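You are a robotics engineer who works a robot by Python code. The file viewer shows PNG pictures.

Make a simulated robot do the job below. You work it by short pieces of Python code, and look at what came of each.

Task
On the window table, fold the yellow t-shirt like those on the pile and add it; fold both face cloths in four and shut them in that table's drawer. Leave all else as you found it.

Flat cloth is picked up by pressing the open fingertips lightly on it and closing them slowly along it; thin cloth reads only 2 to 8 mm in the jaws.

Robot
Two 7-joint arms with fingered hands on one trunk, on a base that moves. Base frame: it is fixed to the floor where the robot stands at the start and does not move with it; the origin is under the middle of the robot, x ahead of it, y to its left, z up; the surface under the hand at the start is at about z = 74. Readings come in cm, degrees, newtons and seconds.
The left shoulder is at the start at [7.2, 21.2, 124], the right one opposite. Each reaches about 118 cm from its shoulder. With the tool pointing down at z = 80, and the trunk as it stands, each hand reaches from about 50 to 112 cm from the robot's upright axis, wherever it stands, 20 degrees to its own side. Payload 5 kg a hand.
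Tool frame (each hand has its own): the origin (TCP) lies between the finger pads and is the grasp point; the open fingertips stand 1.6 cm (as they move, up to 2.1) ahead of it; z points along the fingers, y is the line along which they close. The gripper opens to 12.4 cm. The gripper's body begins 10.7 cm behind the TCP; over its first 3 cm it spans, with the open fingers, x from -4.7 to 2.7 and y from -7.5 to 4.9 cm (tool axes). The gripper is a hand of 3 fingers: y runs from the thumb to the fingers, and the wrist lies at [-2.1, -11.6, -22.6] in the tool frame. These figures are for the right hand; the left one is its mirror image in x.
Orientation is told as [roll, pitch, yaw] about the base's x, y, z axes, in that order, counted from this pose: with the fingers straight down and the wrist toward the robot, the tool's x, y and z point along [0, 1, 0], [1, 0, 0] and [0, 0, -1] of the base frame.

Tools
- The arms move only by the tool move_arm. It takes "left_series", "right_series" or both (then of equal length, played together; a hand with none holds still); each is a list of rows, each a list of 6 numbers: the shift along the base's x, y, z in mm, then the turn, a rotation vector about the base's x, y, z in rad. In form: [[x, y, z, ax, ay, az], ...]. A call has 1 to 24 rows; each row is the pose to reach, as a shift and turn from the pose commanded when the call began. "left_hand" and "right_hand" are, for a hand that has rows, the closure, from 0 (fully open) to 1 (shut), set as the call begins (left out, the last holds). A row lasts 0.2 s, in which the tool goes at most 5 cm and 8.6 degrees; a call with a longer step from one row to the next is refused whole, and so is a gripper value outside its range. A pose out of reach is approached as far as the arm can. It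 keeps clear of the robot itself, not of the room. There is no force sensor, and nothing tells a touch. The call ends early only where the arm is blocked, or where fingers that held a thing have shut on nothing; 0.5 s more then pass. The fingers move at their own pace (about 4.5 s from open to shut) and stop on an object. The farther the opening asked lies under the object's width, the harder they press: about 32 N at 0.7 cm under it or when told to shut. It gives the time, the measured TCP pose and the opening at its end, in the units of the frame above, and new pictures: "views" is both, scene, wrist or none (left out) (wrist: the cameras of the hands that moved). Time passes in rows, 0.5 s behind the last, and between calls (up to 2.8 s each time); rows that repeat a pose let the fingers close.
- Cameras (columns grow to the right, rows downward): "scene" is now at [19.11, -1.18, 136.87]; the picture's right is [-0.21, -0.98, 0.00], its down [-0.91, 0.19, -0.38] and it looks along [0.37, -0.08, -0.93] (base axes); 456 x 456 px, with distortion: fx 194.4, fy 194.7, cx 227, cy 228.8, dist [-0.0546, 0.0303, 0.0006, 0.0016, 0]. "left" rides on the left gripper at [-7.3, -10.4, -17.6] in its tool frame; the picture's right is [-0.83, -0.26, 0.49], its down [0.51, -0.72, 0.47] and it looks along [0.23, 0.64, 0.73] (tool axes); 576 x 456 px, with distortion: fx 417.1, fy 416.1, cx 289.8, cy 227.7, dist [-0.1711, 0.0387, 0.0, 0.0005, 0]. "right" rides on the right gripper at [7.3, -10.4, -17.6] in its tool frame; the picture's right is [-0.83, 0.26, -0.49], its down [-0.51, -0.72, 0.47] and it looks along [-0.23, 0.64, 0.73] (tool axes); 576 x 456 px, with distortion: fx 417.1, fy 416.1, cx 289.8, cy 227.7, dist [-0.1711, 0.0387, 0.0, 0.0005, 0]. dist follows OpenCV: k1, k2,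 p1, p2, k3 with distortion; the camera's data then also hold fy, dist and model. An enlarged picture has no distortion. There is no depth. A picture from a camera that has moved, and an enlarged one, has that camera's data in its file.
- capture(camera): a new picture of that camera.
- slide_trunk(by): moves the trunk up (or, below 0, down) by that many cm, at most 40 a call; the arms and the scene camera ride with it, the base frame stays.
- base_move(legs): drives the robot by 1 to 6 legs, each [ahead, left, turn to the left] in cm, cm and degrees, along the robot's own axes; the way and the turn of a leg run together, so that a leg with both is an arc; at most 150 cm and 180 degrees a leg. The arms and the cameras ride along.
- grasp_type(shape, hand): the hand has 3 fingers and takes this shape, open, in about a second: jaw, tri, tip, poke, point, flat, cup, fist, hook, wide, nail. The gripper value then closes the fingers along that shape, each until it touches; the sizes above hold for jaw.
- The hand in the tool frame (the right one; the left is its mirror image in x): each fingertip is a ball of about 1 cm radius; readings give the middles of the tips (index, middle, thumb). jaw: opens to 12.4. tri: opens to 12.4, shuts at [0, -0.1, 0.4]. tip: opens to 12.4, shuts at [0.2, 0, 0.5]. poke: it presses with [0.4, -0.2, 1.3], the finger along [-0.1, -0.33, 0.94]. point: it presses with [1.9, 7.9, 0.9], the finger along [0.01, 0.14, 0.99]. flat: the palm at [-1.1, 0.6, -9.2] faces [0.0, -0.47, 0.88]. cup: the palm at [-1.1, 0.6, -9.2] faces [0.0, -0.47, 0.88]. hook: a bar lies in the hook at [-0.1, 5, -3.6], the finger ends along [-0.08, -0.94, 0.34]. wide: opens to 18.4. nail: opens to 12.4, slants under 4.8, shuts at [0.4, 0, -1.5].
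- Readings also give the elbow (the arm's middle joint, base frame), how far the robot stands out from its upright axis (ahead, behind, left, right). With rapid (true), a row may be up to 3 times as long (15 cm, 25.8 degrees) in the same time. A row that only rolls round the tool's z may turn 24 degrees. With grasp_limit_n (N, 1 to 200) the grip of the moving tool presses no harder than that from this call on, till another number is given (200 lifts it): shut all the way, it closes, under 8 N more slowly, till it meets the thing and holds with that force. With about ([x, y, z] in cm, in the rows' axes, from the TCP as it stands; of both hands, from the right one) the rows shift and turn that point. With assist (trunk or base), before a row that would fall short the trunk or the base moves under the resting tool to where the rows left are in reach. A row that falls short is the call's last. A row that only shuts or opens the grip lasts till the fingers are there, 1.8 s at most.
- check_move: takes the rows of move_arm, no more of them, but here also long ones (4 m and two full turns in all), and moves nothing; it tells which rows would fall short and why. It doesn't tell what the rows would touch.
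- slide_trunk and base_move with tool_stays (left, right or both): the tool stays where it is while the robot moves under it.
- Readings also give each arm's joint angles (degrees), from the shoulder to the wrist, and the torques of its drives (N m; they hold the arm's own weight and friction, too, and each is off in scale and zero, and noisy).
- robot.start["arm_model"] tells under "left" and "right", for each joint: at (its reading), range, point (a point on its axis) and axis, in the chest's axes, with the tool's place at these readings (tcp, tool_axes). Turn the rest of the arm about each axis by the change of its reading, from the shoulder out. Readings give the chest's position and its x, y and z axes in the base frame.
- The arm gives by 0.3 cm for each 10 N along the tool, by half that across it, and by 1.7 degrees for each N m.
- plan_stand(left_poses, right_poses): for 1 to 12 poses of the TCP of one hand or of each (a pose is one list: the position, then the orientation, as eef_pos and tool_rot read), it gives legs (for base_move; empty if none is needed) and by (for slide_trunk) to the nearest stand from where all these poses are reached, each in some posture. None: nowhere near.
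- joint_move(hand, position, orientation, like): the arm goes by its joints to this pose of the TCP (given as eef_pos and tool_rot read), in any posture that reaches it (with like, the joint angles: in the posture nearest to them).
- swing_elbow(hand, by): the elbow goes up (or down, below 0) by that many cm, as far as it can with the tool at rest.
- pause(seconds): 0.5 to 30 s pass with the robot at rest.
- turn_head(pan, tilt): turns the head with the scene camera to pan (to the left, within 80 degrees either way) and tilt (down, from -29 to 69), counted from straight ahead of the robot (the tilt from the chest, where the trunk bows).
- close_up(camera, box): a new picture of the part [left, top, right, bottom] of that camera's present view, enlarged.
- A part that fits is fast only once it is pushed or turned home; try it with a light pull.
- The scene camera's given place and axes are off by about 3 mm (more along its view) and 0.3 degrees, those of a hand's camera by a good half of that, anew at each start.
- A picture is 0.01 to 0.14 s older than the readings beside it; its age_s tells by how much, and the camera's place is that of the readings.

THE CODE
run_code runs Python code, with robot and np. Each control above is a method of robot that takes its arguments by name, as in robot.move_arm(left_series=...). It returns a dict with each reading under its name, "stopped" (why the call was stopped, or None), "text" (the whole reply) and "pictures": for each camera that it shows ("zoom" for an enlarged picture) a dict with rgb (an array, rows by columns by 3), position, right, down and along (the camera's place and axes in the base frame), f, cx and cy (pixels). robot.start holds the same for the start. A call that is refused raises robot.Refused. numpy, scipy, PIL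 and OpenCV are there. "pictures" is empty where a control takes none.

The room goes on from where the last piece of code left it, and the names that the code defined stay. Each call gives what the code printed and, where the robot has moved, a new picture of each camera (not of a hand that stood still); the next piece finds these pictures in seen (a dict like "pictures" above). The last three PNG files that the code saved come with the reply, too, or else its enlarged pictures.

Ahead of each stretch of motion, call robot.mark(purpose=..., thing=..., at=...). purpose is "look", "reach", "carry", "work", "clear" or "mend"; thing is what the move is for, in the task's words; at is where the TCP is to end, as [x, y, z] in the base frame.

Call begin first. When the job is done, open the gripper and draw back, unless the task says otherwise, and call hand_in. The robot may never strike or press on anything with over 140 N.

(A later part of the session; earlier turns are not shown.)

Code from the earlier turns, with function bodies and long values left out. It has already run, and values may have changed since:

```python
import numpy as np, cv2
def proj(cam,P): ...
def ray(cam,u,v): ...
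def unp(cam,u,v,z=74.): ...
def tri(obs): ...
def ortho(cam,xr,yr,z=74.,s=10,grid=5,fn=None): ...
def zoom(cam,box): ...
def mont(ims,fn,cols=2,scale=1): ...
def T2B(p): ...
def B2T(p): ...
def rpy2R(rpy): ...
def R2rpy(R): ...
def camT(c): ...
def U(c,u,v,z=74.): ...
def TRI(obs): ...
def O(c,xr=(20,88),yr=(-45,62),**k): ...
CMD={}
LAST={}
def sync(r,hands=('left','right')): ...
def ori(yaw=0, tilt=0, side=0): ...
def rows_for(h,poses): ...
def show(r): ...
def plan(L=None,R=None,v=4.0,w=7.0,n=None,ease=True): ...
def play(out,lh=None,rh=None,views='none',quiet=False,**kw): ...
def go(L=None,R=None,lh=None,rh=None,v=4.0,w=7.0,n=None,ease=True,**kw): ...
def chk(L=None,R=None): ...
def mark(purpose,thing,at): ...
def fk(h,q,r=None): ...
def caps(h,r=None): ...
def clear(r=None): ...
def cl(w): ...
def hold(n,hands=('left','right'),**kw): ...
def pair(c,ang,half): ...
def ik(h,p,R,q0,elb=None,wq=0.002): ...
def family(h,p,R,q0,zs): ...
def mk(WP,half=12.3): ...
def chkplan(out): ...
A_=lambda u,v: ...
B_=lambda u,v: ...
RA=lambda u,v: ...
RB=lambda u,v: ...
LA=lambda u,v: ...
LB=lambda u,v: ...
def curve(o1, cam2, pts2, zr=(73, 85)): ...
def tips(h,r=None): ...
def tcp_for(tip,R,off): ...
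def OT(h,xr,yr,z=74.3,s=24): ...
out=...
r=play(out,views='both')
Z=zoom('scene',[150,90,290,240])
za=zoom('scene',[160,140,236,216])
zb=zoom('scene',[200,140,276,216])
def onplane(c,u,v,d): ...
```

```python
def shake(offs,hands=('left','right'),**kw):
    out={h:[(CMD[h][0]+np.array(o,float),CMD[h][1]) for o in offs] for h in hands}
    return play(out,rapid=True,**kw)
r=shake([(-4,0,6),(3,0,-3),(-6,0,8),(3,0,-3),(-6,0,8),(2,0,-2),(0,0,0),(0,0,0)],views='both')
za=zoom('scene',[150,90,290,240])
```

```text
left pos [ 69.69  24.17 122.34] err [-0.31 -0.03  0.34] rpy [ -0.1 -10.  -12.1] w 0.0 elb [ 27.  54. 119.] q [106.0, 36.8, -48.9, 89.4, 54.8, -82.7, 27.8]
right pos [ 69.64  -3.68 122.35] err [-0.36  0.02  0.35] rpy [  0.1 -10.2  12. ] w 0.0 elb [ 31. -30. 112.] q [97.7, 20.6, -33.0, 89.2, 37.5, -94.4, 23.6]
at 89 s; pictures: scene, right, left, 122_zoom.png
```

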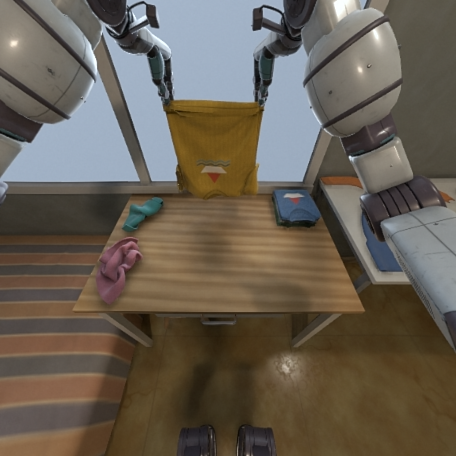

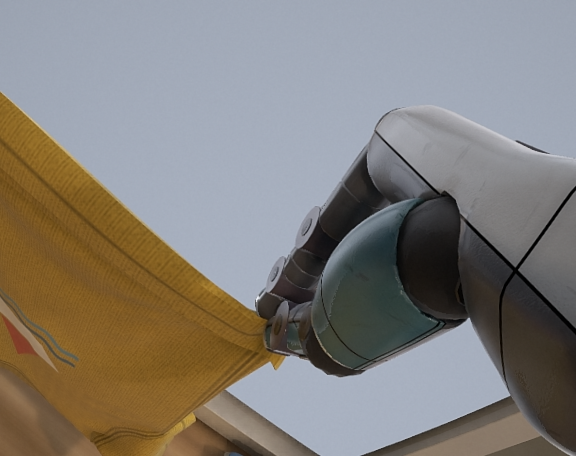

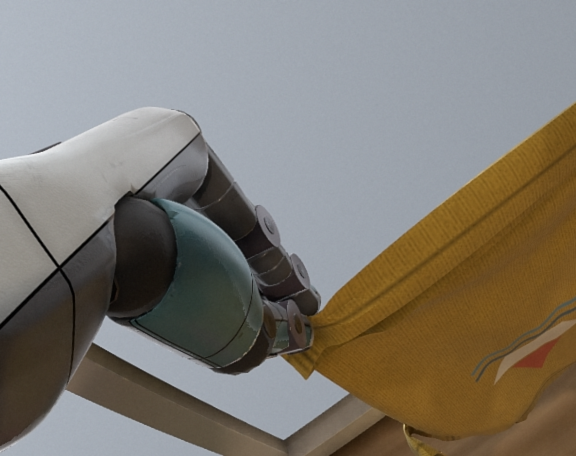

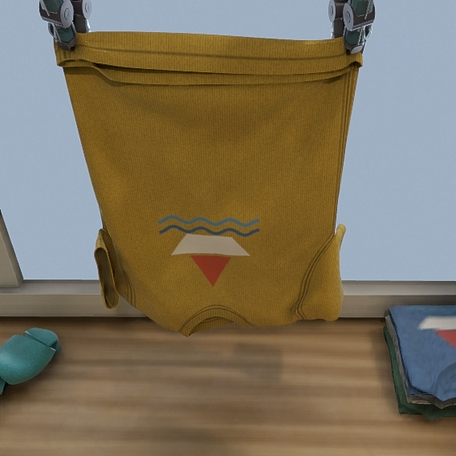

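```python
za=zoom('scene',[160,140,236,216]);zb=zoom('scene',[200,140,276,216])
mont([za,zb],'m1.png',scale=1.5)
mont([zoom('right',[0,330,240,456]),zoom('left',[340,320,576,456])],'m2.png')
```

```text
at 91 s; pictures: m1.png, m2.png
```

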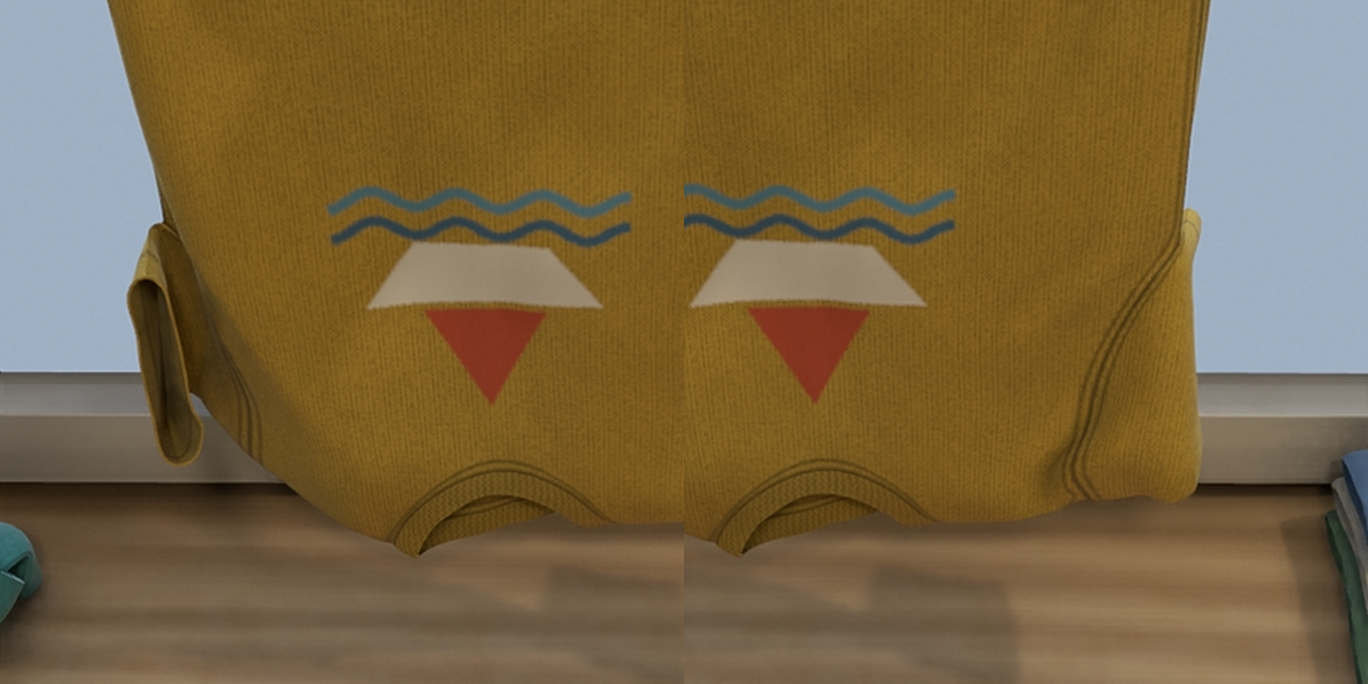

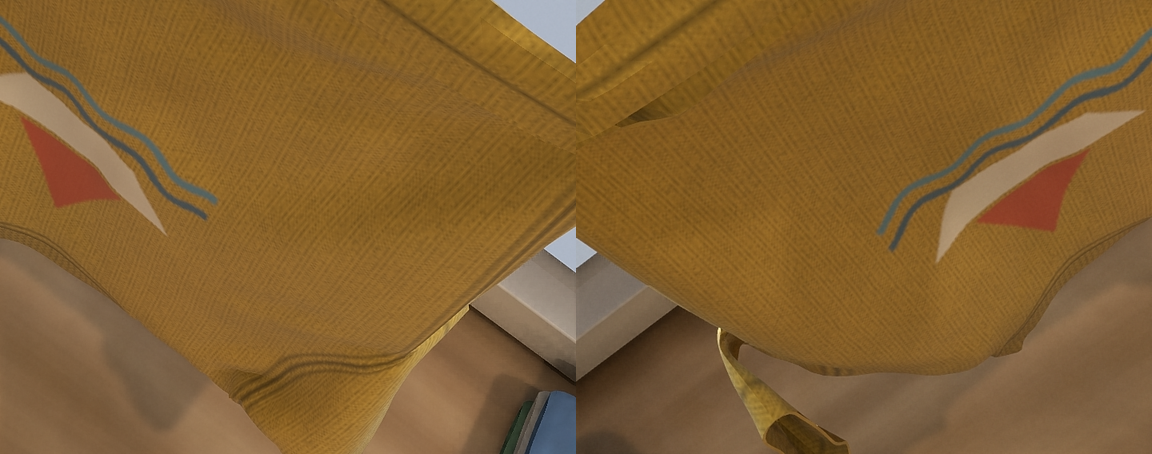

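```python
def two(c,half,ol,orr): return (np.array(c,float)+[0,half,0],ol),(np.array(c,float)-[0,half,0],orr)
W=[((74,14,117.5),10),((70,14,112),8),((59,11,101),5),((49,9,91),3),((37,10,80),0),((32,10,76.6),0)]
L=[two(c,14,ori(-12,t),ori(12,t))[0] for c,t in W];R=[two(c,14,ori(-12,t),ori(12,t))[1] for c,t in W]
out=plan(L,R,v=3.2);chkplan(out)
r=play(out,views='both')
Z=zoom('scene',[155,180,290,315]);O(Z,z=74.5,xr=(24,85),yr=(-19,40),s=14,fn='o1.png');
```

```text
23 every row is in reach
left pos [32.02 23.98 76.56] err [ 0.02 -0.02 -0.04] rpy [ -0.1   0.2 -12. ] w 0.0 elb [  1.  68. 102.] q [55.0, 61.4, -60.7, 134.8, 20.6, -68.4, 60.6]
right pos [32.08 -3.97 76.56] err [ 0.08  0.03 -0.04] rpy [ 0.1  0.2 11.7] w 0.0 elb [ -2. -45.  88.] q [40.0, 40.9, -43.2, 134.0, 13.6, -83.0, 46.2]
at 97 s; pictures: scene, right, left, o1.png
```

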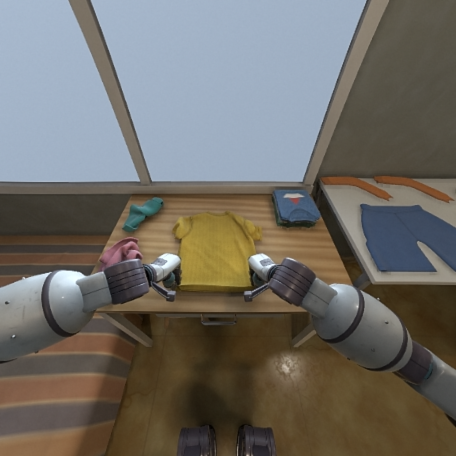

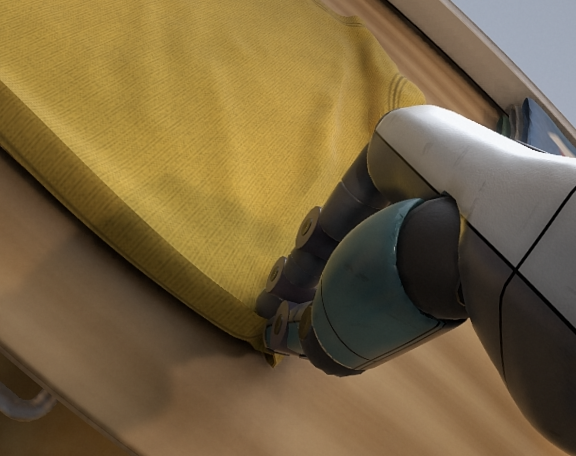

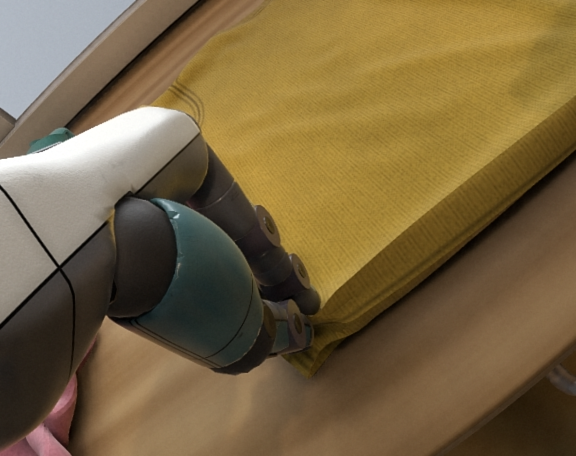

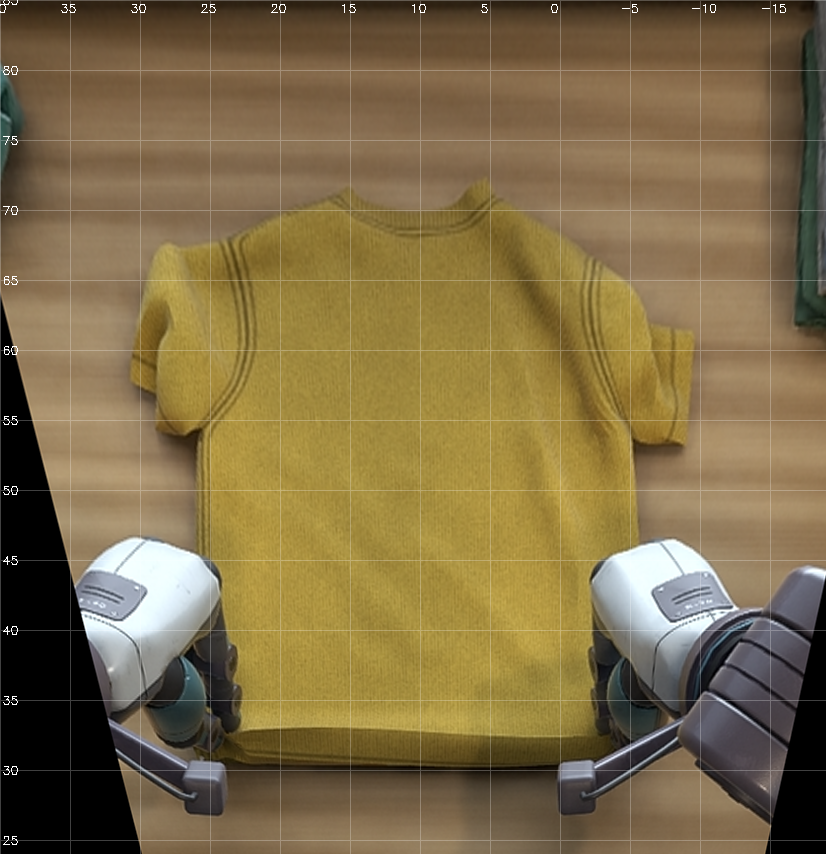

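```python
za=zoom('scene',[150,190,226,266]);zb=zoom('scene',[215,190,291,266])
mont([za,zb],'m1.png',scale=1.5)
mont([zoom('right',[0,80,300,400]),zoom('left',[280,100,576,400])],'m2.png')
```

```text
at 97 s; pictures: m1.png, m2.png
```

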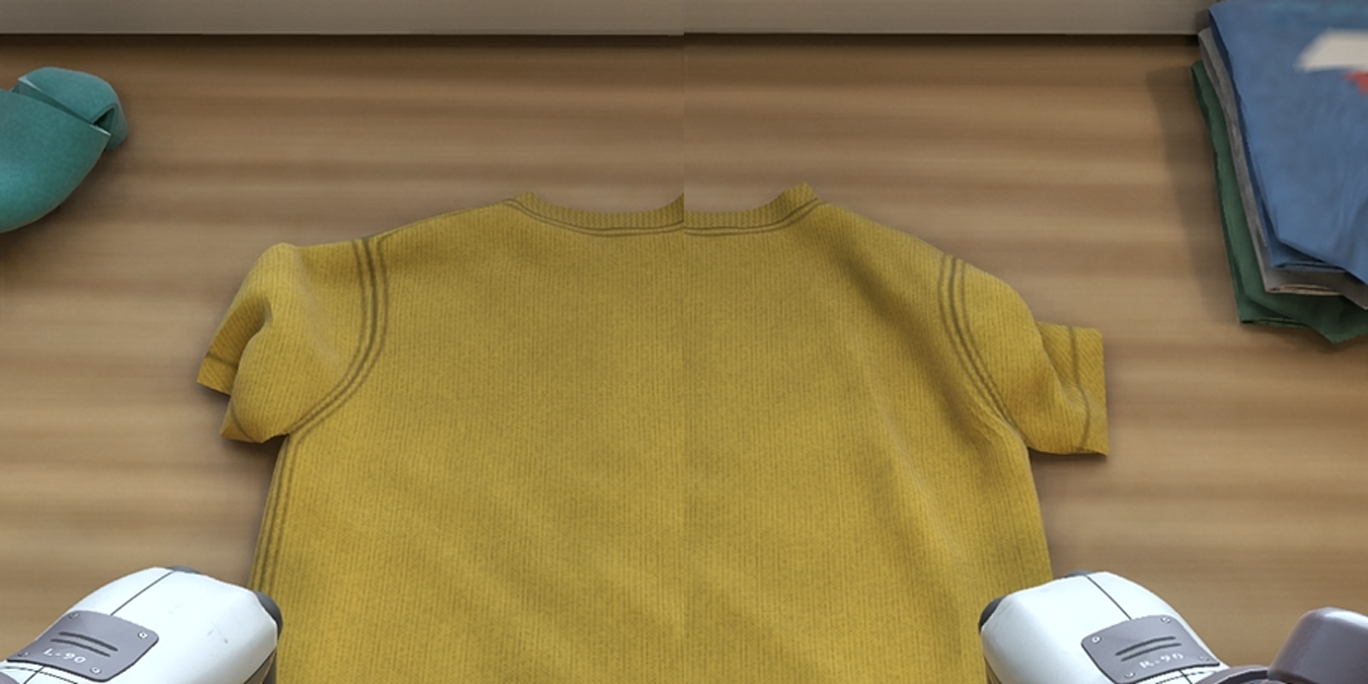

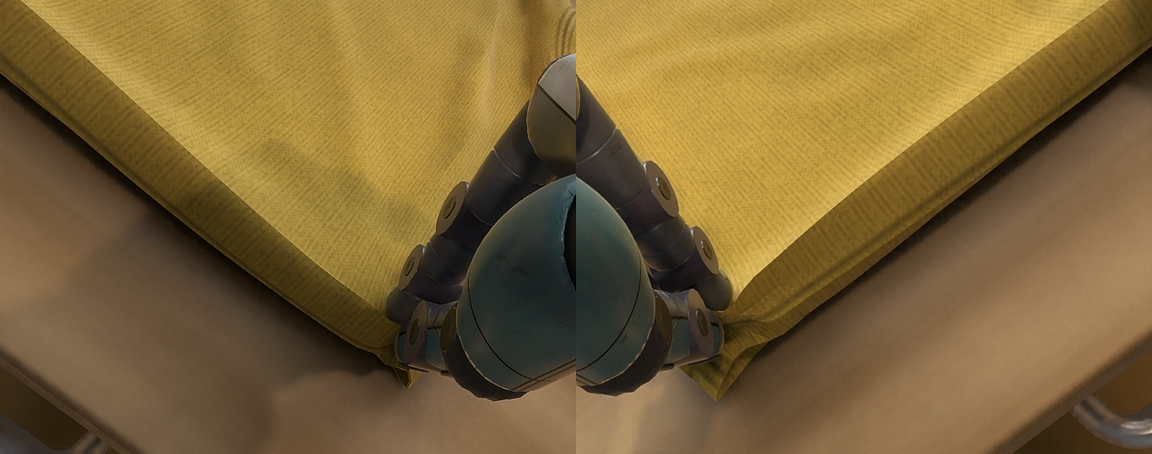

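```python
mark('reach','yellow t-shirt',[58.6,-8.4,75.4])
r=go(L=[([31.3,24.2,75.9],None)],n=2,quiet=True)
r=hold(4,hands=('left',),lh=cl(2.8),quiet=True)
r=go(L=[([31.5,24,80],None),([46,12,86],ori(-20)),([57,-5,83],ori(-12)),([58.6,-8.5,79.3],ori(-10))],views='both');print(clear(),tips('left'))
Z=zoom('scene',[155,180,290,315])
mont([OT('left',(48,72),(-18,6)),O(Z,z=74.5,xr=(24,78),yr=(-15,35),s=10.6)],'o1.png')
```

```text
left pos [58.66 -8.57 79.31] err [ 0.06 -0.07  0.01] rpy [ -0.1   0.2 -10.3] w 2.95 elb [26. 34. 97.] q [80.4, 12.0, -67.0, 87.1, 23.1, -77.7, 54.8]
right pos [32.06 -3.97 76.59] err [ 0.06  0.03 -0.01] rpy [ 0.1  0.2 11.7] w 0.0 elb [ -2. -45.  88.] q [40.1, 40.8, -43.1, 134.2, 13.7, -83.2, 46.1]
[(9.2, 'fore', 'hand'), (10.7, 'fore', 'fing')] [[60.82 -9.81 78.78]
 [61.24 -7.5  78.78]
 [56.12 -8.13 79.03]]
at 103 s; pictures: scene, left, o1.png
```

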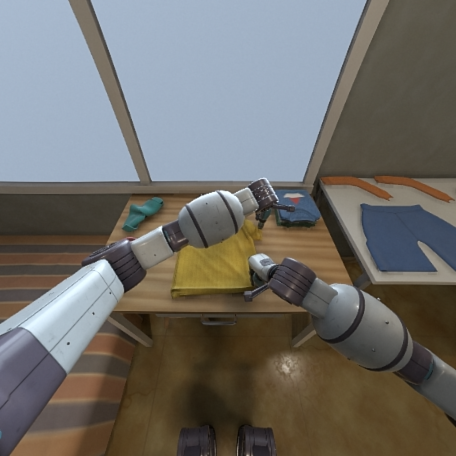

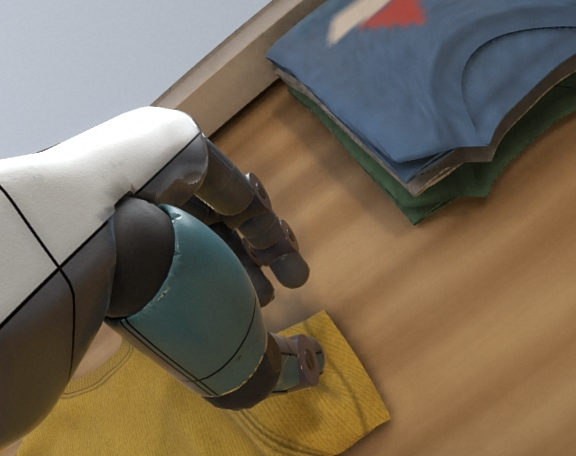

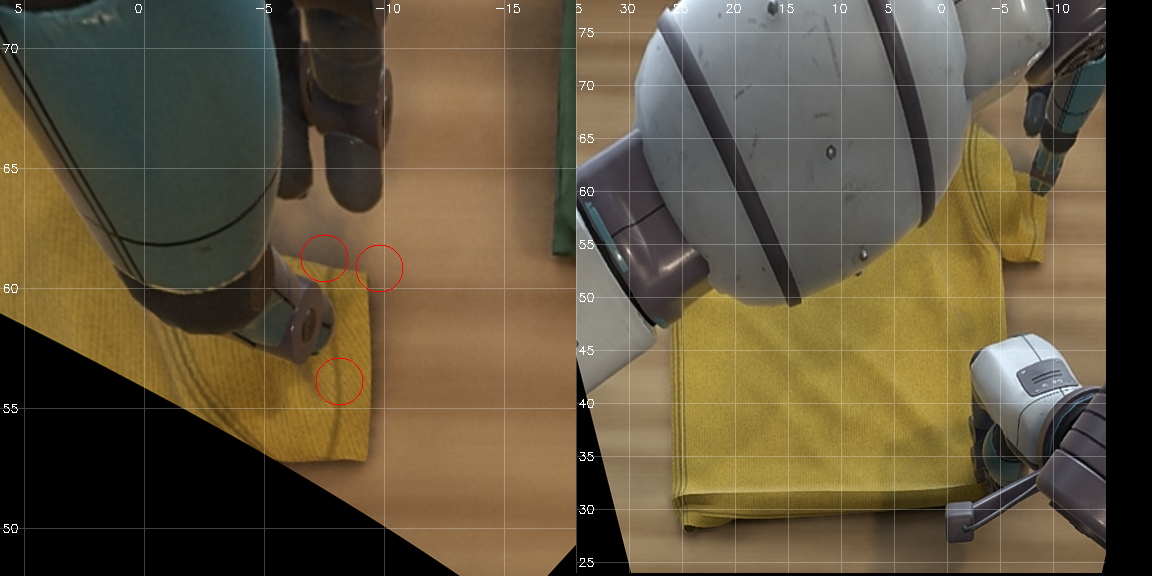

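```python
r=go(L=[([57.9,-8.3,75.3],None)],v=1.5)
r=hold(7,hands=('left',),lh=1); print(r['left_fingertips'])
mark('work','yellow t-shirt',[59,14,77.5])
r=go(L=[([58.2,-8.6,79],None),([59,-7,83],ori(-5,0,-5))],R=[([31.8,-3.7,77.8],None),([31.6,-2.6,79],ori(12,0,-5))],v=2,views='both');print(r['left_fingertips'])
Z=zoom('scene',[200,180,300,300])
```

```text
left pos [57.95 -8.33 75.47] err [ 0.05 -0.03  0.17] rpy [-0.1  0.1 -9.8] w 2.96 elb [25. 34. 95.] q [77.7, 12.1, -67.7, 85.8, 20.5, -75.2, 55.7]
right pos [32.02 -3.96 76.61] err [0.02 0.04 0.01] rpy [ 0.1  0.2 11.7] w 0.0 elb [ -2. -45.  88.] q [40.1, 40.9, -43.1, 134.2, 13.7, -83.2, 46.1]
left pos [57.91 -8.39 75.55] err [ 0.01 -0.09  0.25] rpy [-0.2  0.1 -9.8] w 0.0 elb [25. 34. 95.] q [77.7, 12.0, -67.7, 85.9, 20.5, -75.2, 55.7]
right pos [31.98 -3.98 76.63] err [-0.02  0.02  0.03] rpy [ 0.1  0.2 11.7] w 0.0 elb [ -2. -45.  88.] q [40.1, 40.9, -43.1, 134.2, 13.7, -83.2, 46.1]
[[-0.95, 0.45, 0.51], [1.46, 0.5, 0.51], [0.09, -1.17, 0.38]]
left pos [58.97 -6.98 83.03] err [-0.03  0.02  0.03] rpy [-4.7  0.1 -4.9] w 0.0 elb [26. 36. 97.] q [80.1, 13.8, -63.2, 90.7, 24.2, -80.3, 59.2]
right pos [31.6  -2.61 79.01] err [-0.   -0.01  0.01] rpy [-4.8  0.3 11.7] w 0.0 elb [  1. -42.  87.] q [43.6, 37.3, -46.2, 136.1, 9.9, -92.3, 44.8]
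[[-1.01, 0.31, 0.59], [1.46, 0.5, 0.51], [0.3, -1.14, 0.43]]
at 109 s; pictures: scene, right, left, 145_zoom.png
```

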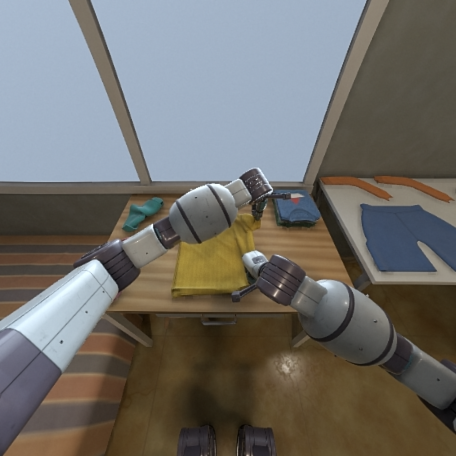

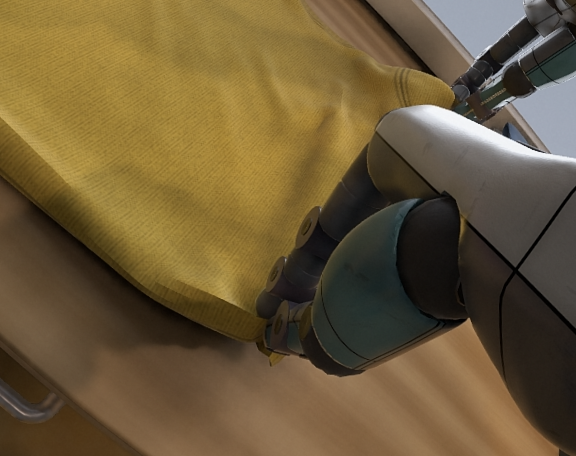

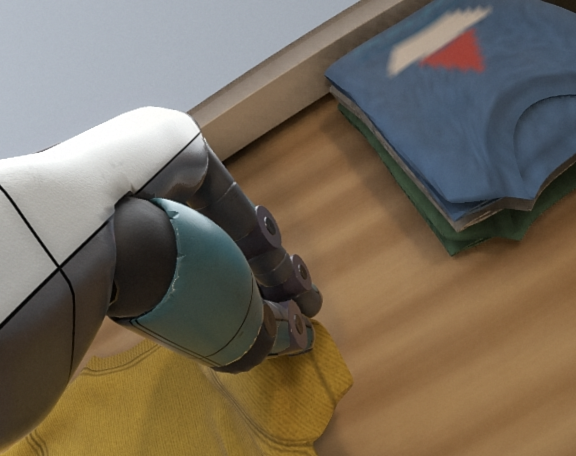

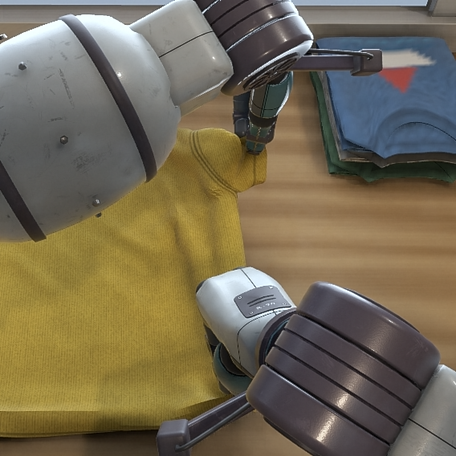

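```python
L=[([59.5,-3,87],ori(0,0,-12)),([60,3,87.5],ori(3,0,-20)),([60,9.5,84.5],ori(6,0,-30)),([60,14,78.5],ori(8,0,-38))]
R=[([31.4,-0.5,80.2],ori(12,3,-10)),([31.3,2,80.6],ori(12,5,-16)),([31.3,4.2,79.4],ori(12,5,-22)),([31.3,5.7,77.3],ori(12,5,-28))]
out=plan(L,R,v=2.2);chkplan(out)
r=play(out,views='both');print(clear())
Z=zoom('scene',[155,180,290,315]);O(Z,z=75,xr=(24,80),yr=(-15,38),s=14,fn='o1.png');
```

```text
14 every row is in reach
left pos [59.98 14.02 78.51] err [-0.02  0.02  0.01] rpy [-38.2  -0.1   8. ] w 0.0 elb [10. 53. 91.] q [58.5, 36.2, -42.6, 97.8, 39.1, -47.2, 62.6]
right pos [31.39  5.74 77.31] err [0.09 0.04 0.01] rpy [-28.   -4.7  12.1] w 0.0 elb [  8. -30.  83.] q [51.8, 21.5, -68.0, 126.6, -19.3, -110.2, 39.1]
[(15.6, 'fore', 'hand'), (15.8, 'cam', 'hand')]
at 113 s; pictures: scene, right, left, o1.png
```

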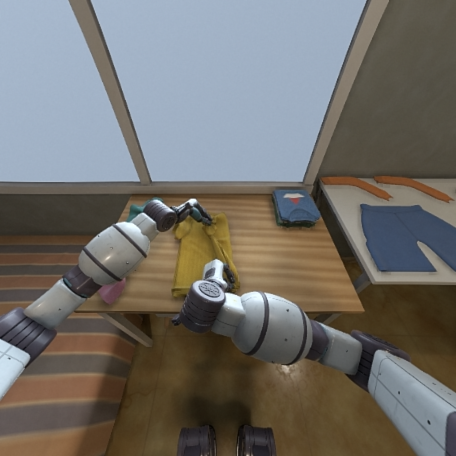

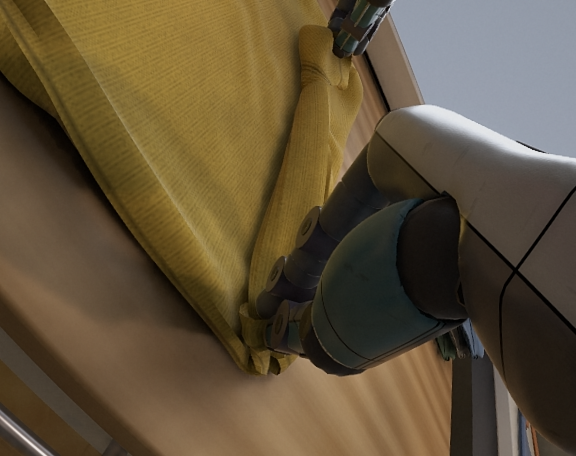

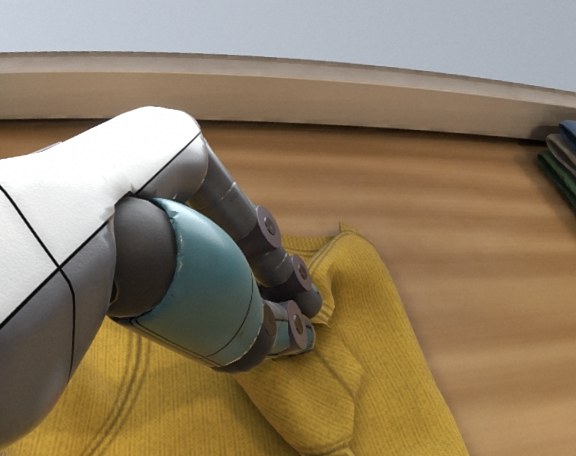

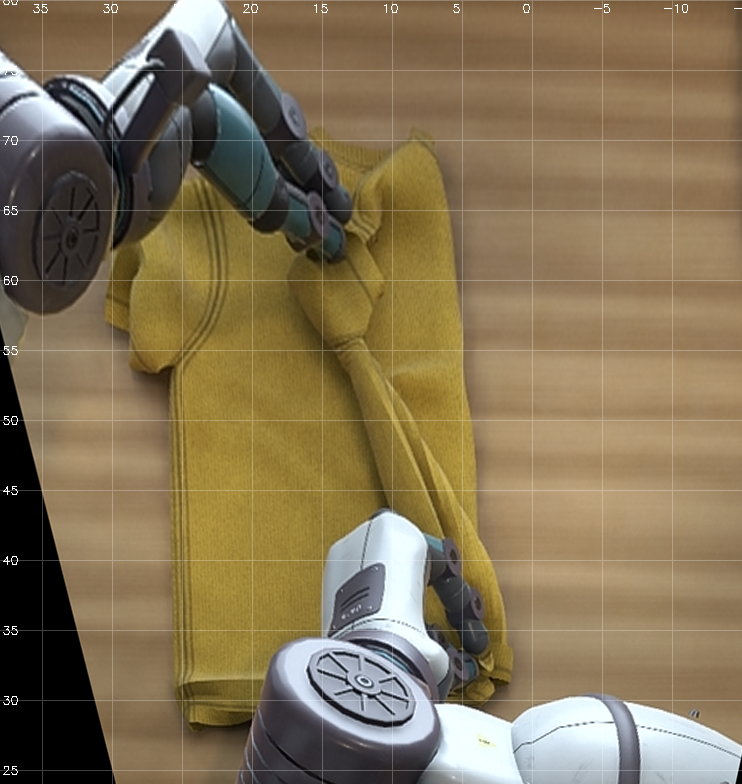

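```python
mark('mend','yellow t-shirt',[59.6,-12.3,77])
L=[([60,8,85.5],ori(4,0,-25)),([60,0,87.5],ori(-4,0,-12)),([59.8,-7.5,83.5],ori(-14,0,-3)),([59.5,-12.3,77.2],ori(-20,0,0))]
R=[([31.3,3.5,79.6],ori(12,4,-20)),([31.3,1,80.4],ori(12,3,-12)),([31.4,-2,79.3],ori(12,0,-4)),([31.5,-4.4,76.3],ori(12,0,0))]
out=plan(L,R,v=2.6);chkplan(out)
r=play(out,views='both');print(clear())
Z=zoom('scene',[155,180,290,315]);O(Z,z=74.5,xr=(24,80),yr=(-20,38),s=14,fn='o1.png');
```

```text
16 every row is in reach
left pos [ 59.49 -12.27  77.2 ] err [-0.01  0.03  0.  ] rpy [  0.    0.  -19.8] w 0.0 elb [26. 31. 97.] q [80.4, 8.9, -67.8, 81.0, 25.9, -69.9, 45.5]
right pos [31.56 -4.38 76.26] err [ 0.06  0.02 -0.04] rpy [ 0.1  0.1 12. ] w 0.0 elb [ -3. -45.  88.] q [38.5, 41.3, -42.4, 134.4, 13.4, -82.2, 45.6]
[(8.8, 'fore', 'hand'), (10.3, 'fore', 'fing')]
at 116 s; pictures: scene, right, left, o1.png
```

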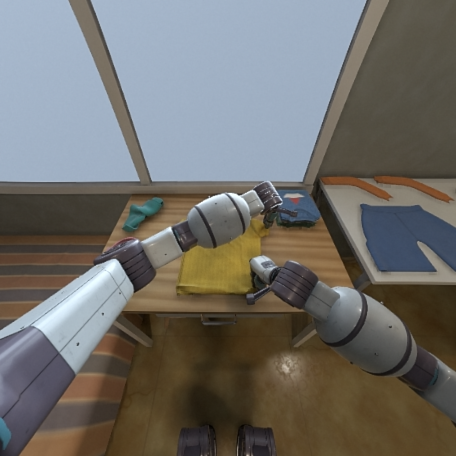

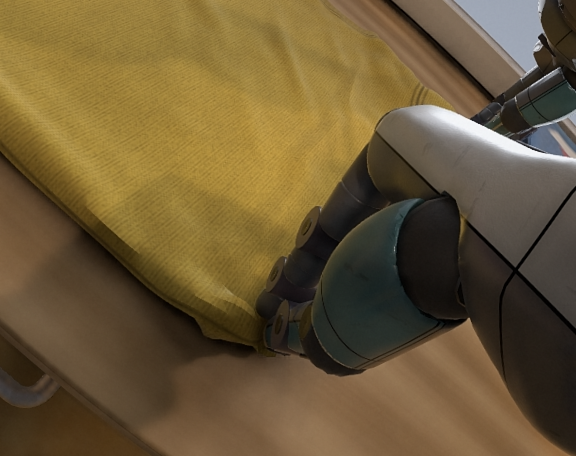

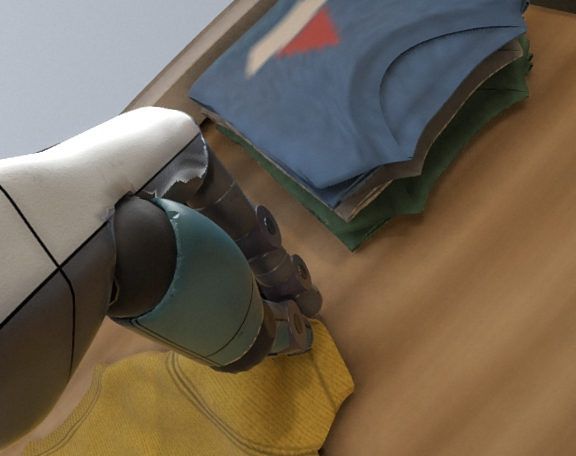

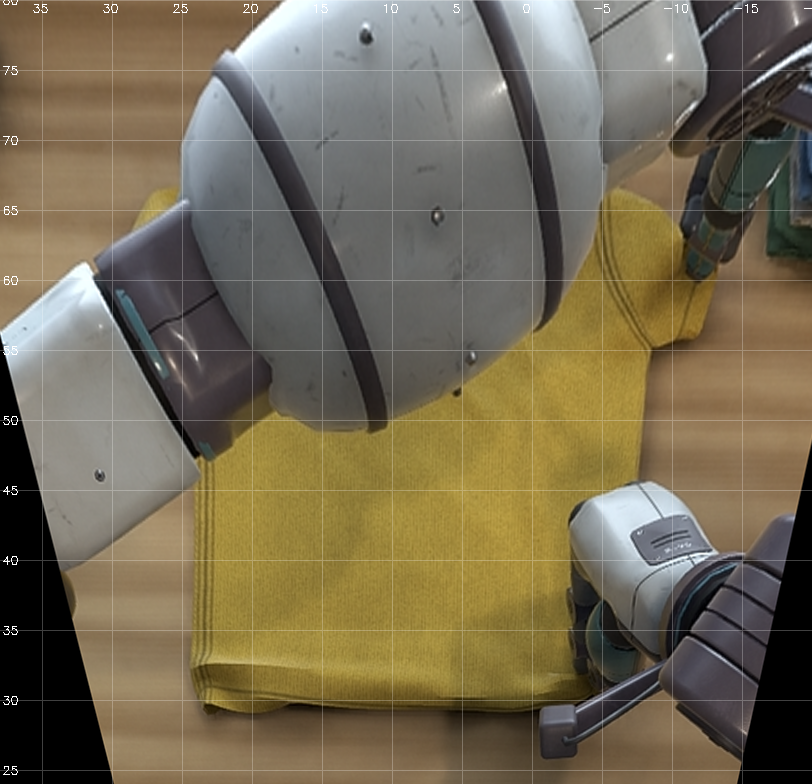

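```python
r=go(L=[([59.5,-12.3,76.2],None)],R=[([31,-4.6,75.95],None)],n=1,quiet=True)
r=hold(4,lh=cl(3),rh=cl(3),quiet=True)
r=go(L=[([59.3,-12,80],None),([58,-10,84],ori(-55)),([56.5,-11,82],ori(-90))],R=[([31,-4.6,80],None),([32.5,-5.5,82],ori(50)),([34.5,-6,80],ori(90))],w=8,views='both');print(clear())
mont([OT('left',(48,74),(-20,6),s=20),OT('right',(22,48),(-14,12),s=20)],'o1.png')
mont([zoom('left',[200,130,576,456]),zoom('scene',[225,190,301,266])],'m1.png')
```

```text
left pos [ 56.5  -11.04  82.04] err [-0.   -0.04  0.04] rpy [  0.3   0.  -90. ] w 2.99 elb [ 29.  34. 102.] q [88.1, 11.9, -66.9, 72.2, 81.1, -66.2, -41.1]
right pos [34.49 -5.94 80.02] err [-0.01  0.06  0.02] rpy [-0.1 -0.1 90. ] w 2.94 elb [  7. -50.  98.] q [60.0, 50.3, -47.9, 117.6, 81.2, -69.4, -40.9]
[(8.7, 'cam', 'hand'), (10.5, 'cam', 'fing')]
at 122 s; pictures: scene, right, left, o1.png, m1.png
```

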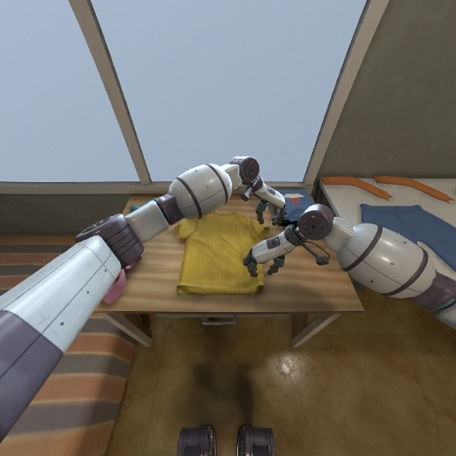

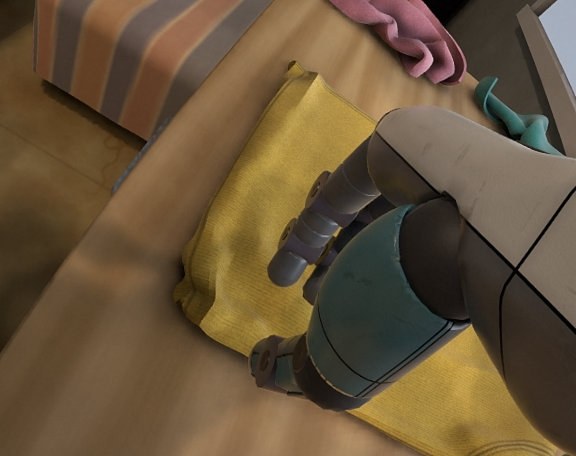

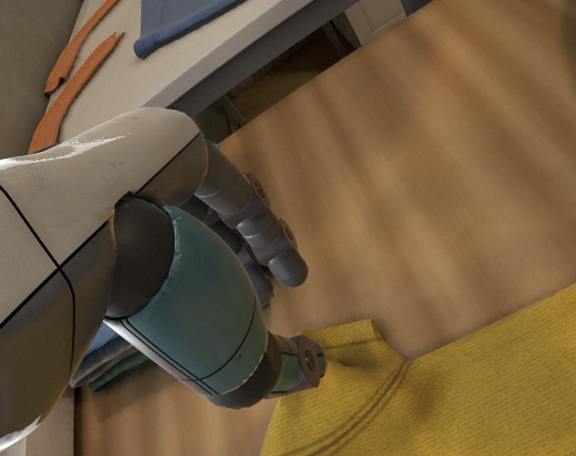

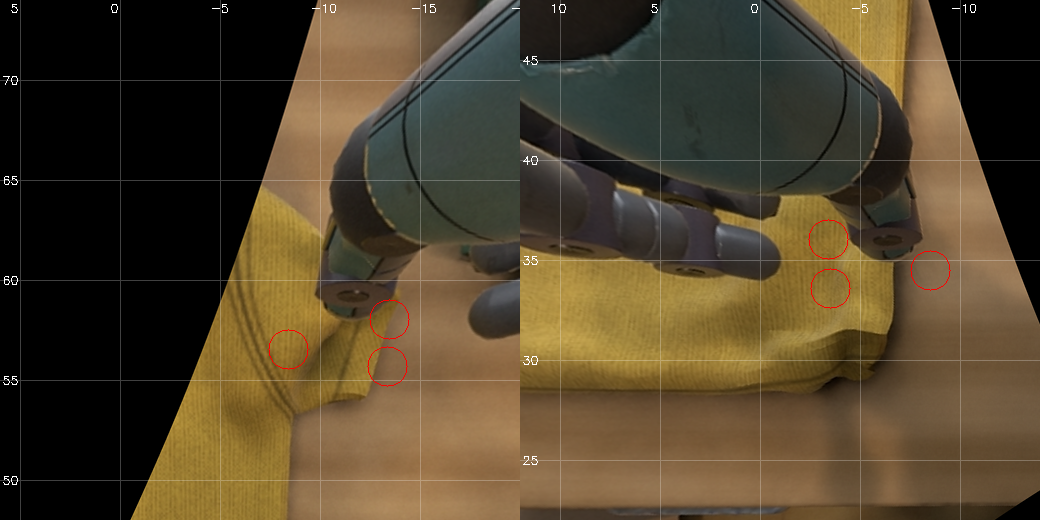

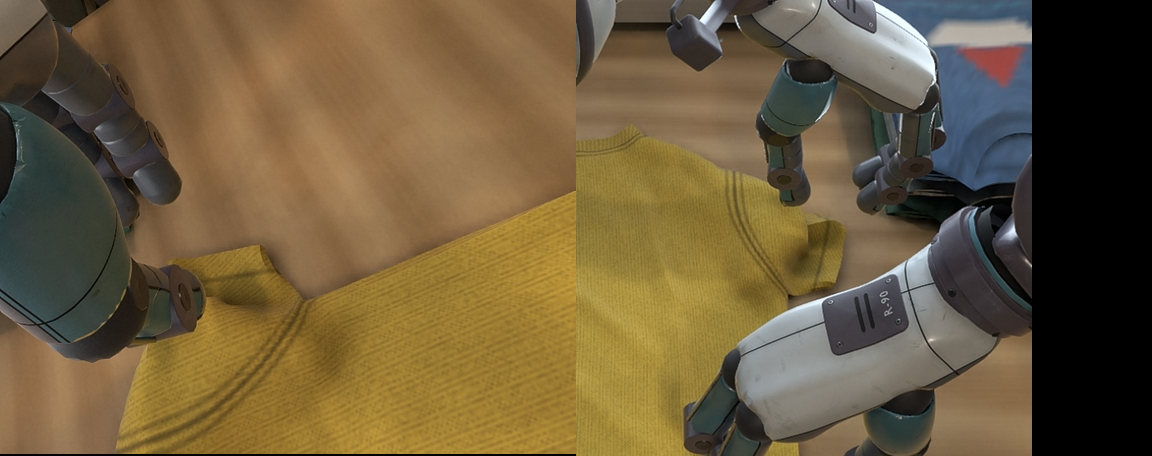

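```python
mark('mend','yellow t-shirt',[58.5,-9.5,76])
r=go(L=[([57,8,86],ori(-90,5)),([58.5,23.5,82],ori(-90,12))],R=[([43,-9,84],ori(90,5)),([57.5,-9.3,81],ori(90,12))],lh=cl(5),rh=cl(5),views='both');print(clear(),tips('left'),tips('right'))
Z=zoom('scene',[155,180,290,315])
mont([OT('left',(48,70),(14,36),s=24),OT('right',(48,70),(-20,2),s=24),O(Z,z=74.5,xr=(48,70),yr=(14,36),s=24),O(Z,z=74.5,xr=(48,70),yr=(-20,2),s=24)],'o1.png')
```

```text
left pos [58.44 23.56 81.97] err [-0.06  0.06 -0.03] rpy [  0.1 -12.1 -90. ] w 4.66 elb [ 19.  55. 102.] q [78.6, 39.0, -51.5, 74.3, 104.9, -73.3, -71.6]
right pos [57.52 -9.32 81.01] err [ 0.02 -0.02  0.01] rpy [ -0.  -12.1  90.1] w 4.73 elb [ 18. -41.  98.] q [73.2, 35.3, -43.1, 76.4, 97.4, -76.5, -69.0]
[(25.8, 'fing', 'fing'), (29.2, 'fing', 'hand')] [[57.64 20.13 82.2 ]
 [60.07 20.11 82.18]
 [58.48 27.09 80.79]] [[ 56.55  -5.87  81.26]
 [ 59.09  -5.93  81.27]
 [ 57.57 -12.8   79.9 ]]
at 125 s; pictures: scene, right, left, o1.png
```

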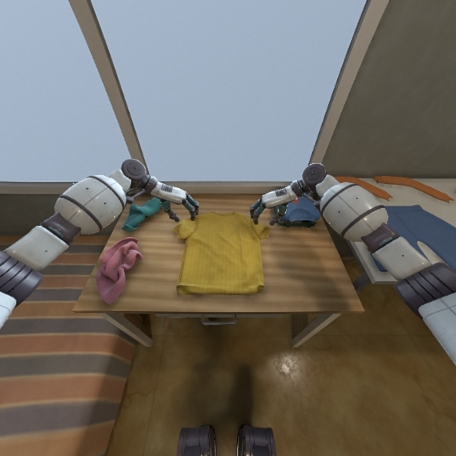

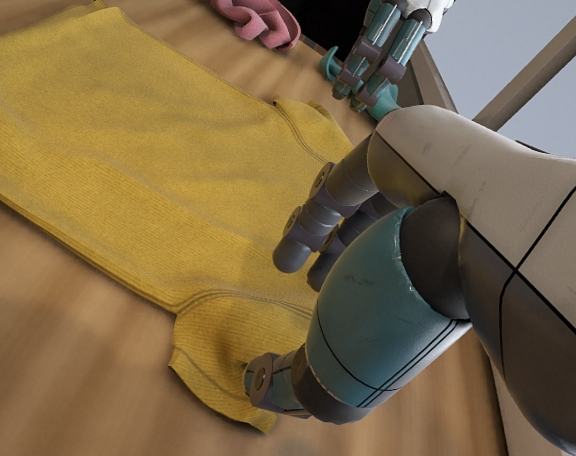

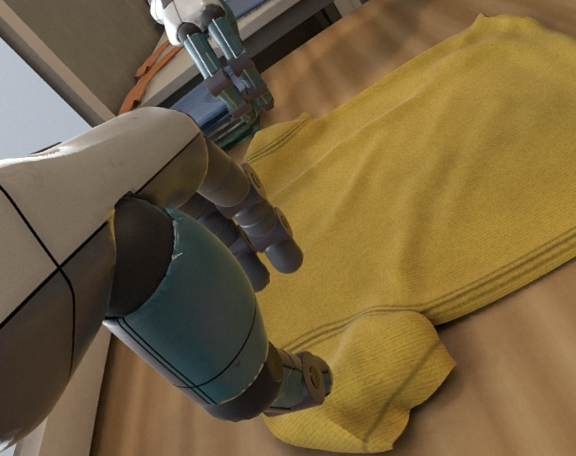

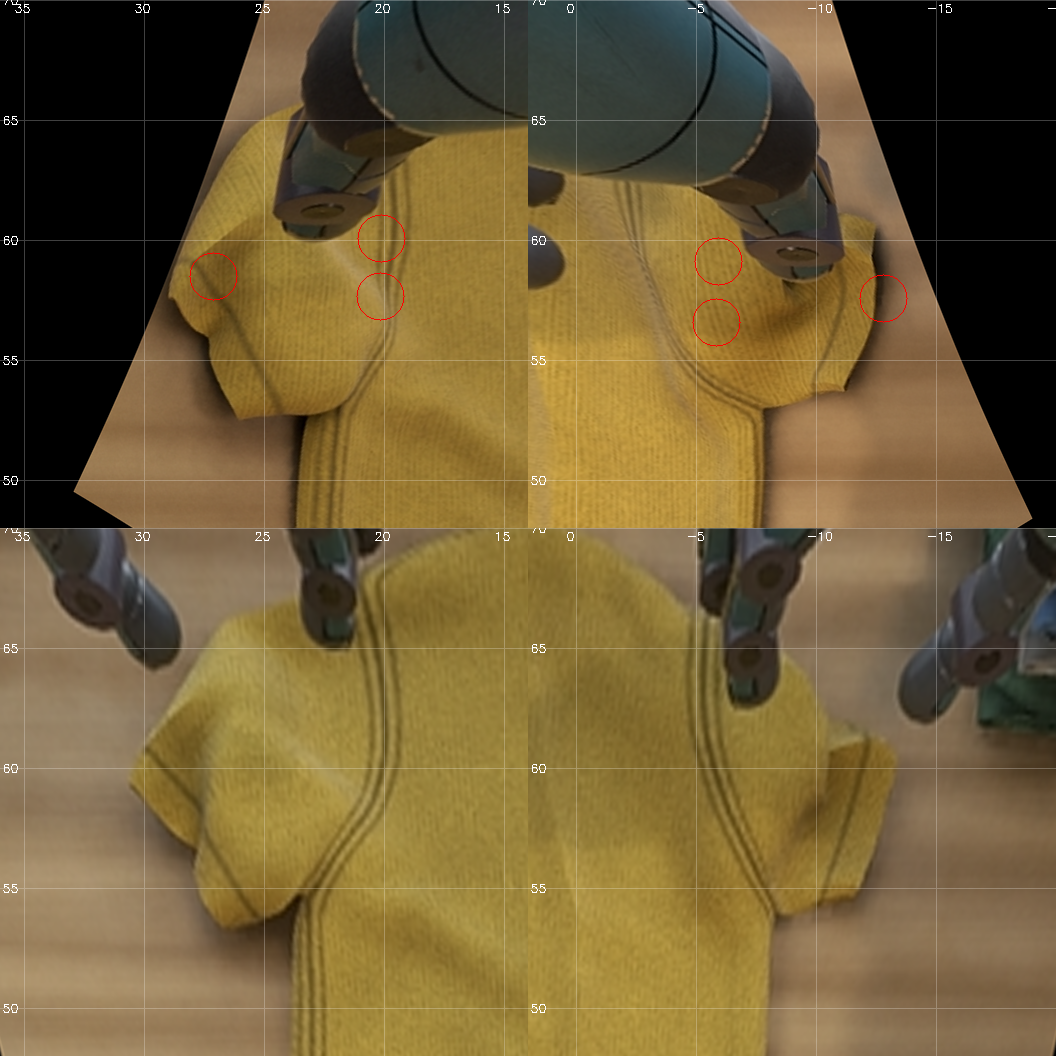

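```python
q1=zoom('left',[260,280,480,456]);q2=zoom('right',[140,290,340,456]);q3=zoom('scene',[160,200,210,250]);q4=zoom('scene',[235,200,285,250])
mont([q1,q2,q3,q4],'m1.png',scale=1.2)
```

```text
at 125 s; pictures: m1.png
```

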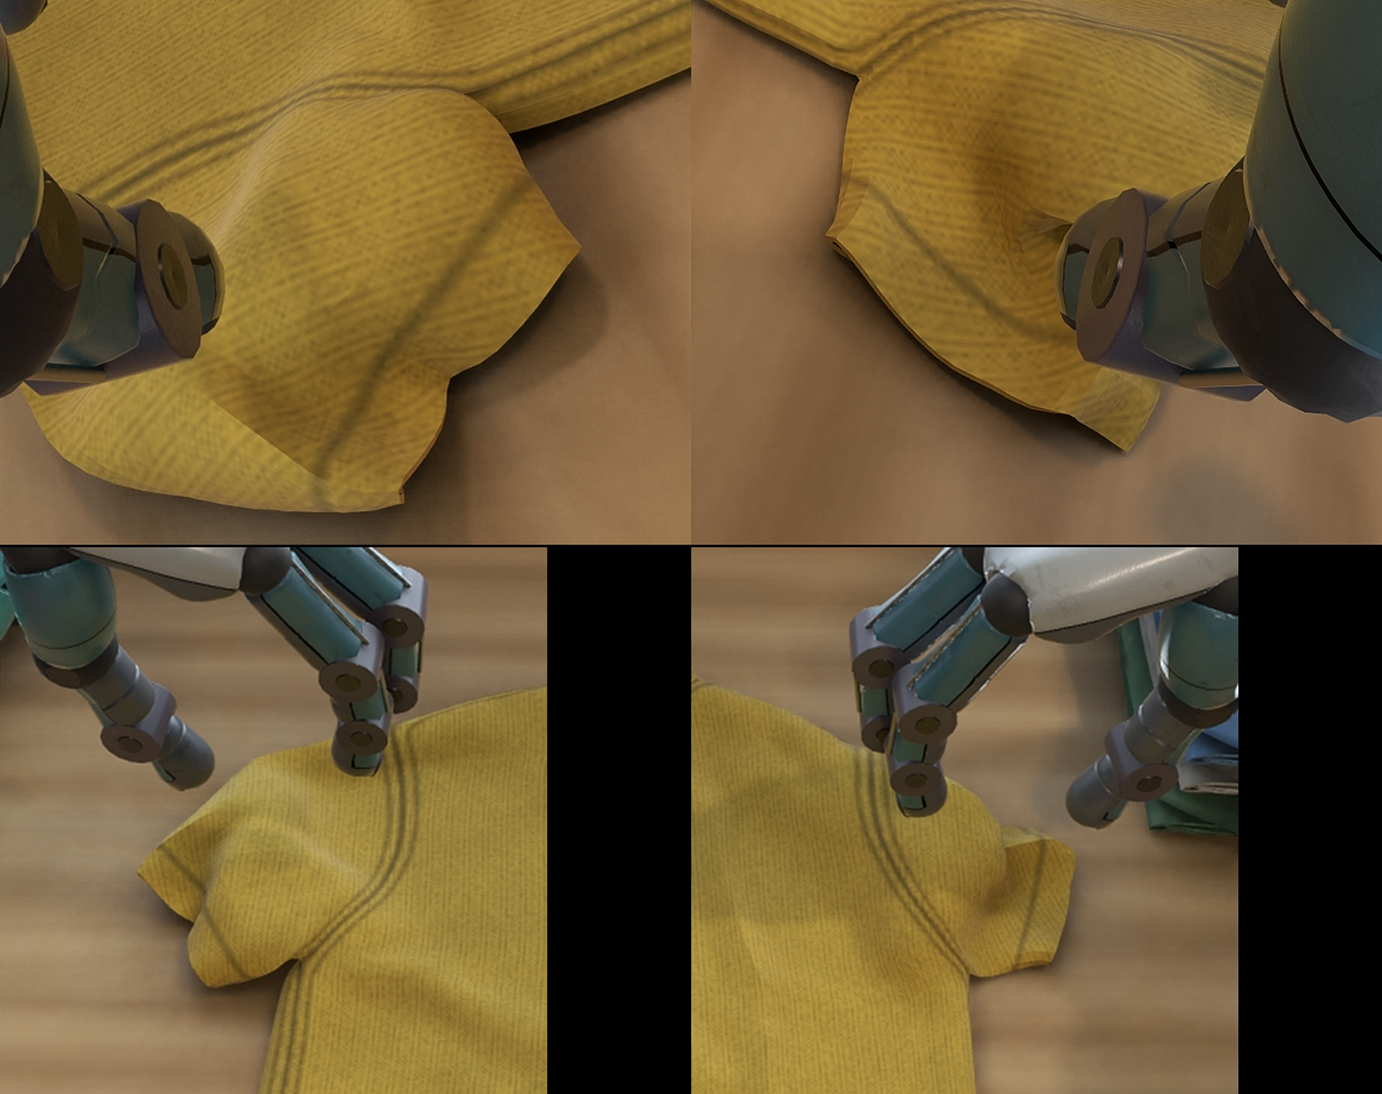

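```python
print(TRI([(q1,403/1.2,500/1.2),(q3,138/1.2,(873-547)/1.2)]),TRI([(q2,(1128-691)/1.2,450/1.2),(q4,(1058-691)/1.2,(840-547)/1.2)]))
print(TRI([(q1,580/1.2,246/1.2),(q3,205/1.2,(986-547)/1.2)]),TRI([(q2,(828-691)/1.2,238/1.2),(q4,(1050-691)/1.2,(960-547)/1.2)]))
def tipmove(h,i,target,R=None):
    off=np.array(LAST[h+'_fingertips'][i]); R=CMD[h][1] if R is None else R
    return (np.array(target,float)-R@off,R)
r=go(L=[tipmove('left',2,[58.5,28.4,78]),tipmove('left',2,[58.5,28.4,74.9])],R=[tipmove('right',2,[59.2,-11.8,78]),tipmove('right',2,[59.2,-11.8,75.1])],v=1.5,views='both')
print(tips('left'),tips('right'))
```

```text
(array([57.06, 29.76, 76.72]), array([0.19, 0.19])) (array([ 60.49, -12.72,  75.02]), array([0.1, 0.1]))
(array([52.53, 26.53, 75.34]), array([0.09, 0.09])) (array([ 53.83, -11.52,  75.2 ]), array([0.22, 0.22]))
left pos [58.45 24.88 76.23] err [-0.01  0.01  0.16] rpy [  0.2 -11.9 -90. ] w 4.67 elb [18. 54. 99.] q [75.7, 37.4, -51.0, 69.3, 104.1, -72.6, -77.4]
right pos [59.2 -8.3 76.5] err [0.05 0.01 0.3 ] rpy [ -0.3 -11.7  90. ] w 4.8 elb [ 19. -38.  97.] q [72.9, 31.6, -43.8, 69.6, 95.6, -75.3, -73.5]
[[57.65 21.45 76.45]
 [60.08 21.43 76.43]
 [58.46 28.24 75.16]] [[ 58.25  -4.85  76.72]
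 [ 60.79  -4.92  76.75]
 [ 59.25 -11.71  75.34]]
at 127 s; pictures: scene, right, left
```

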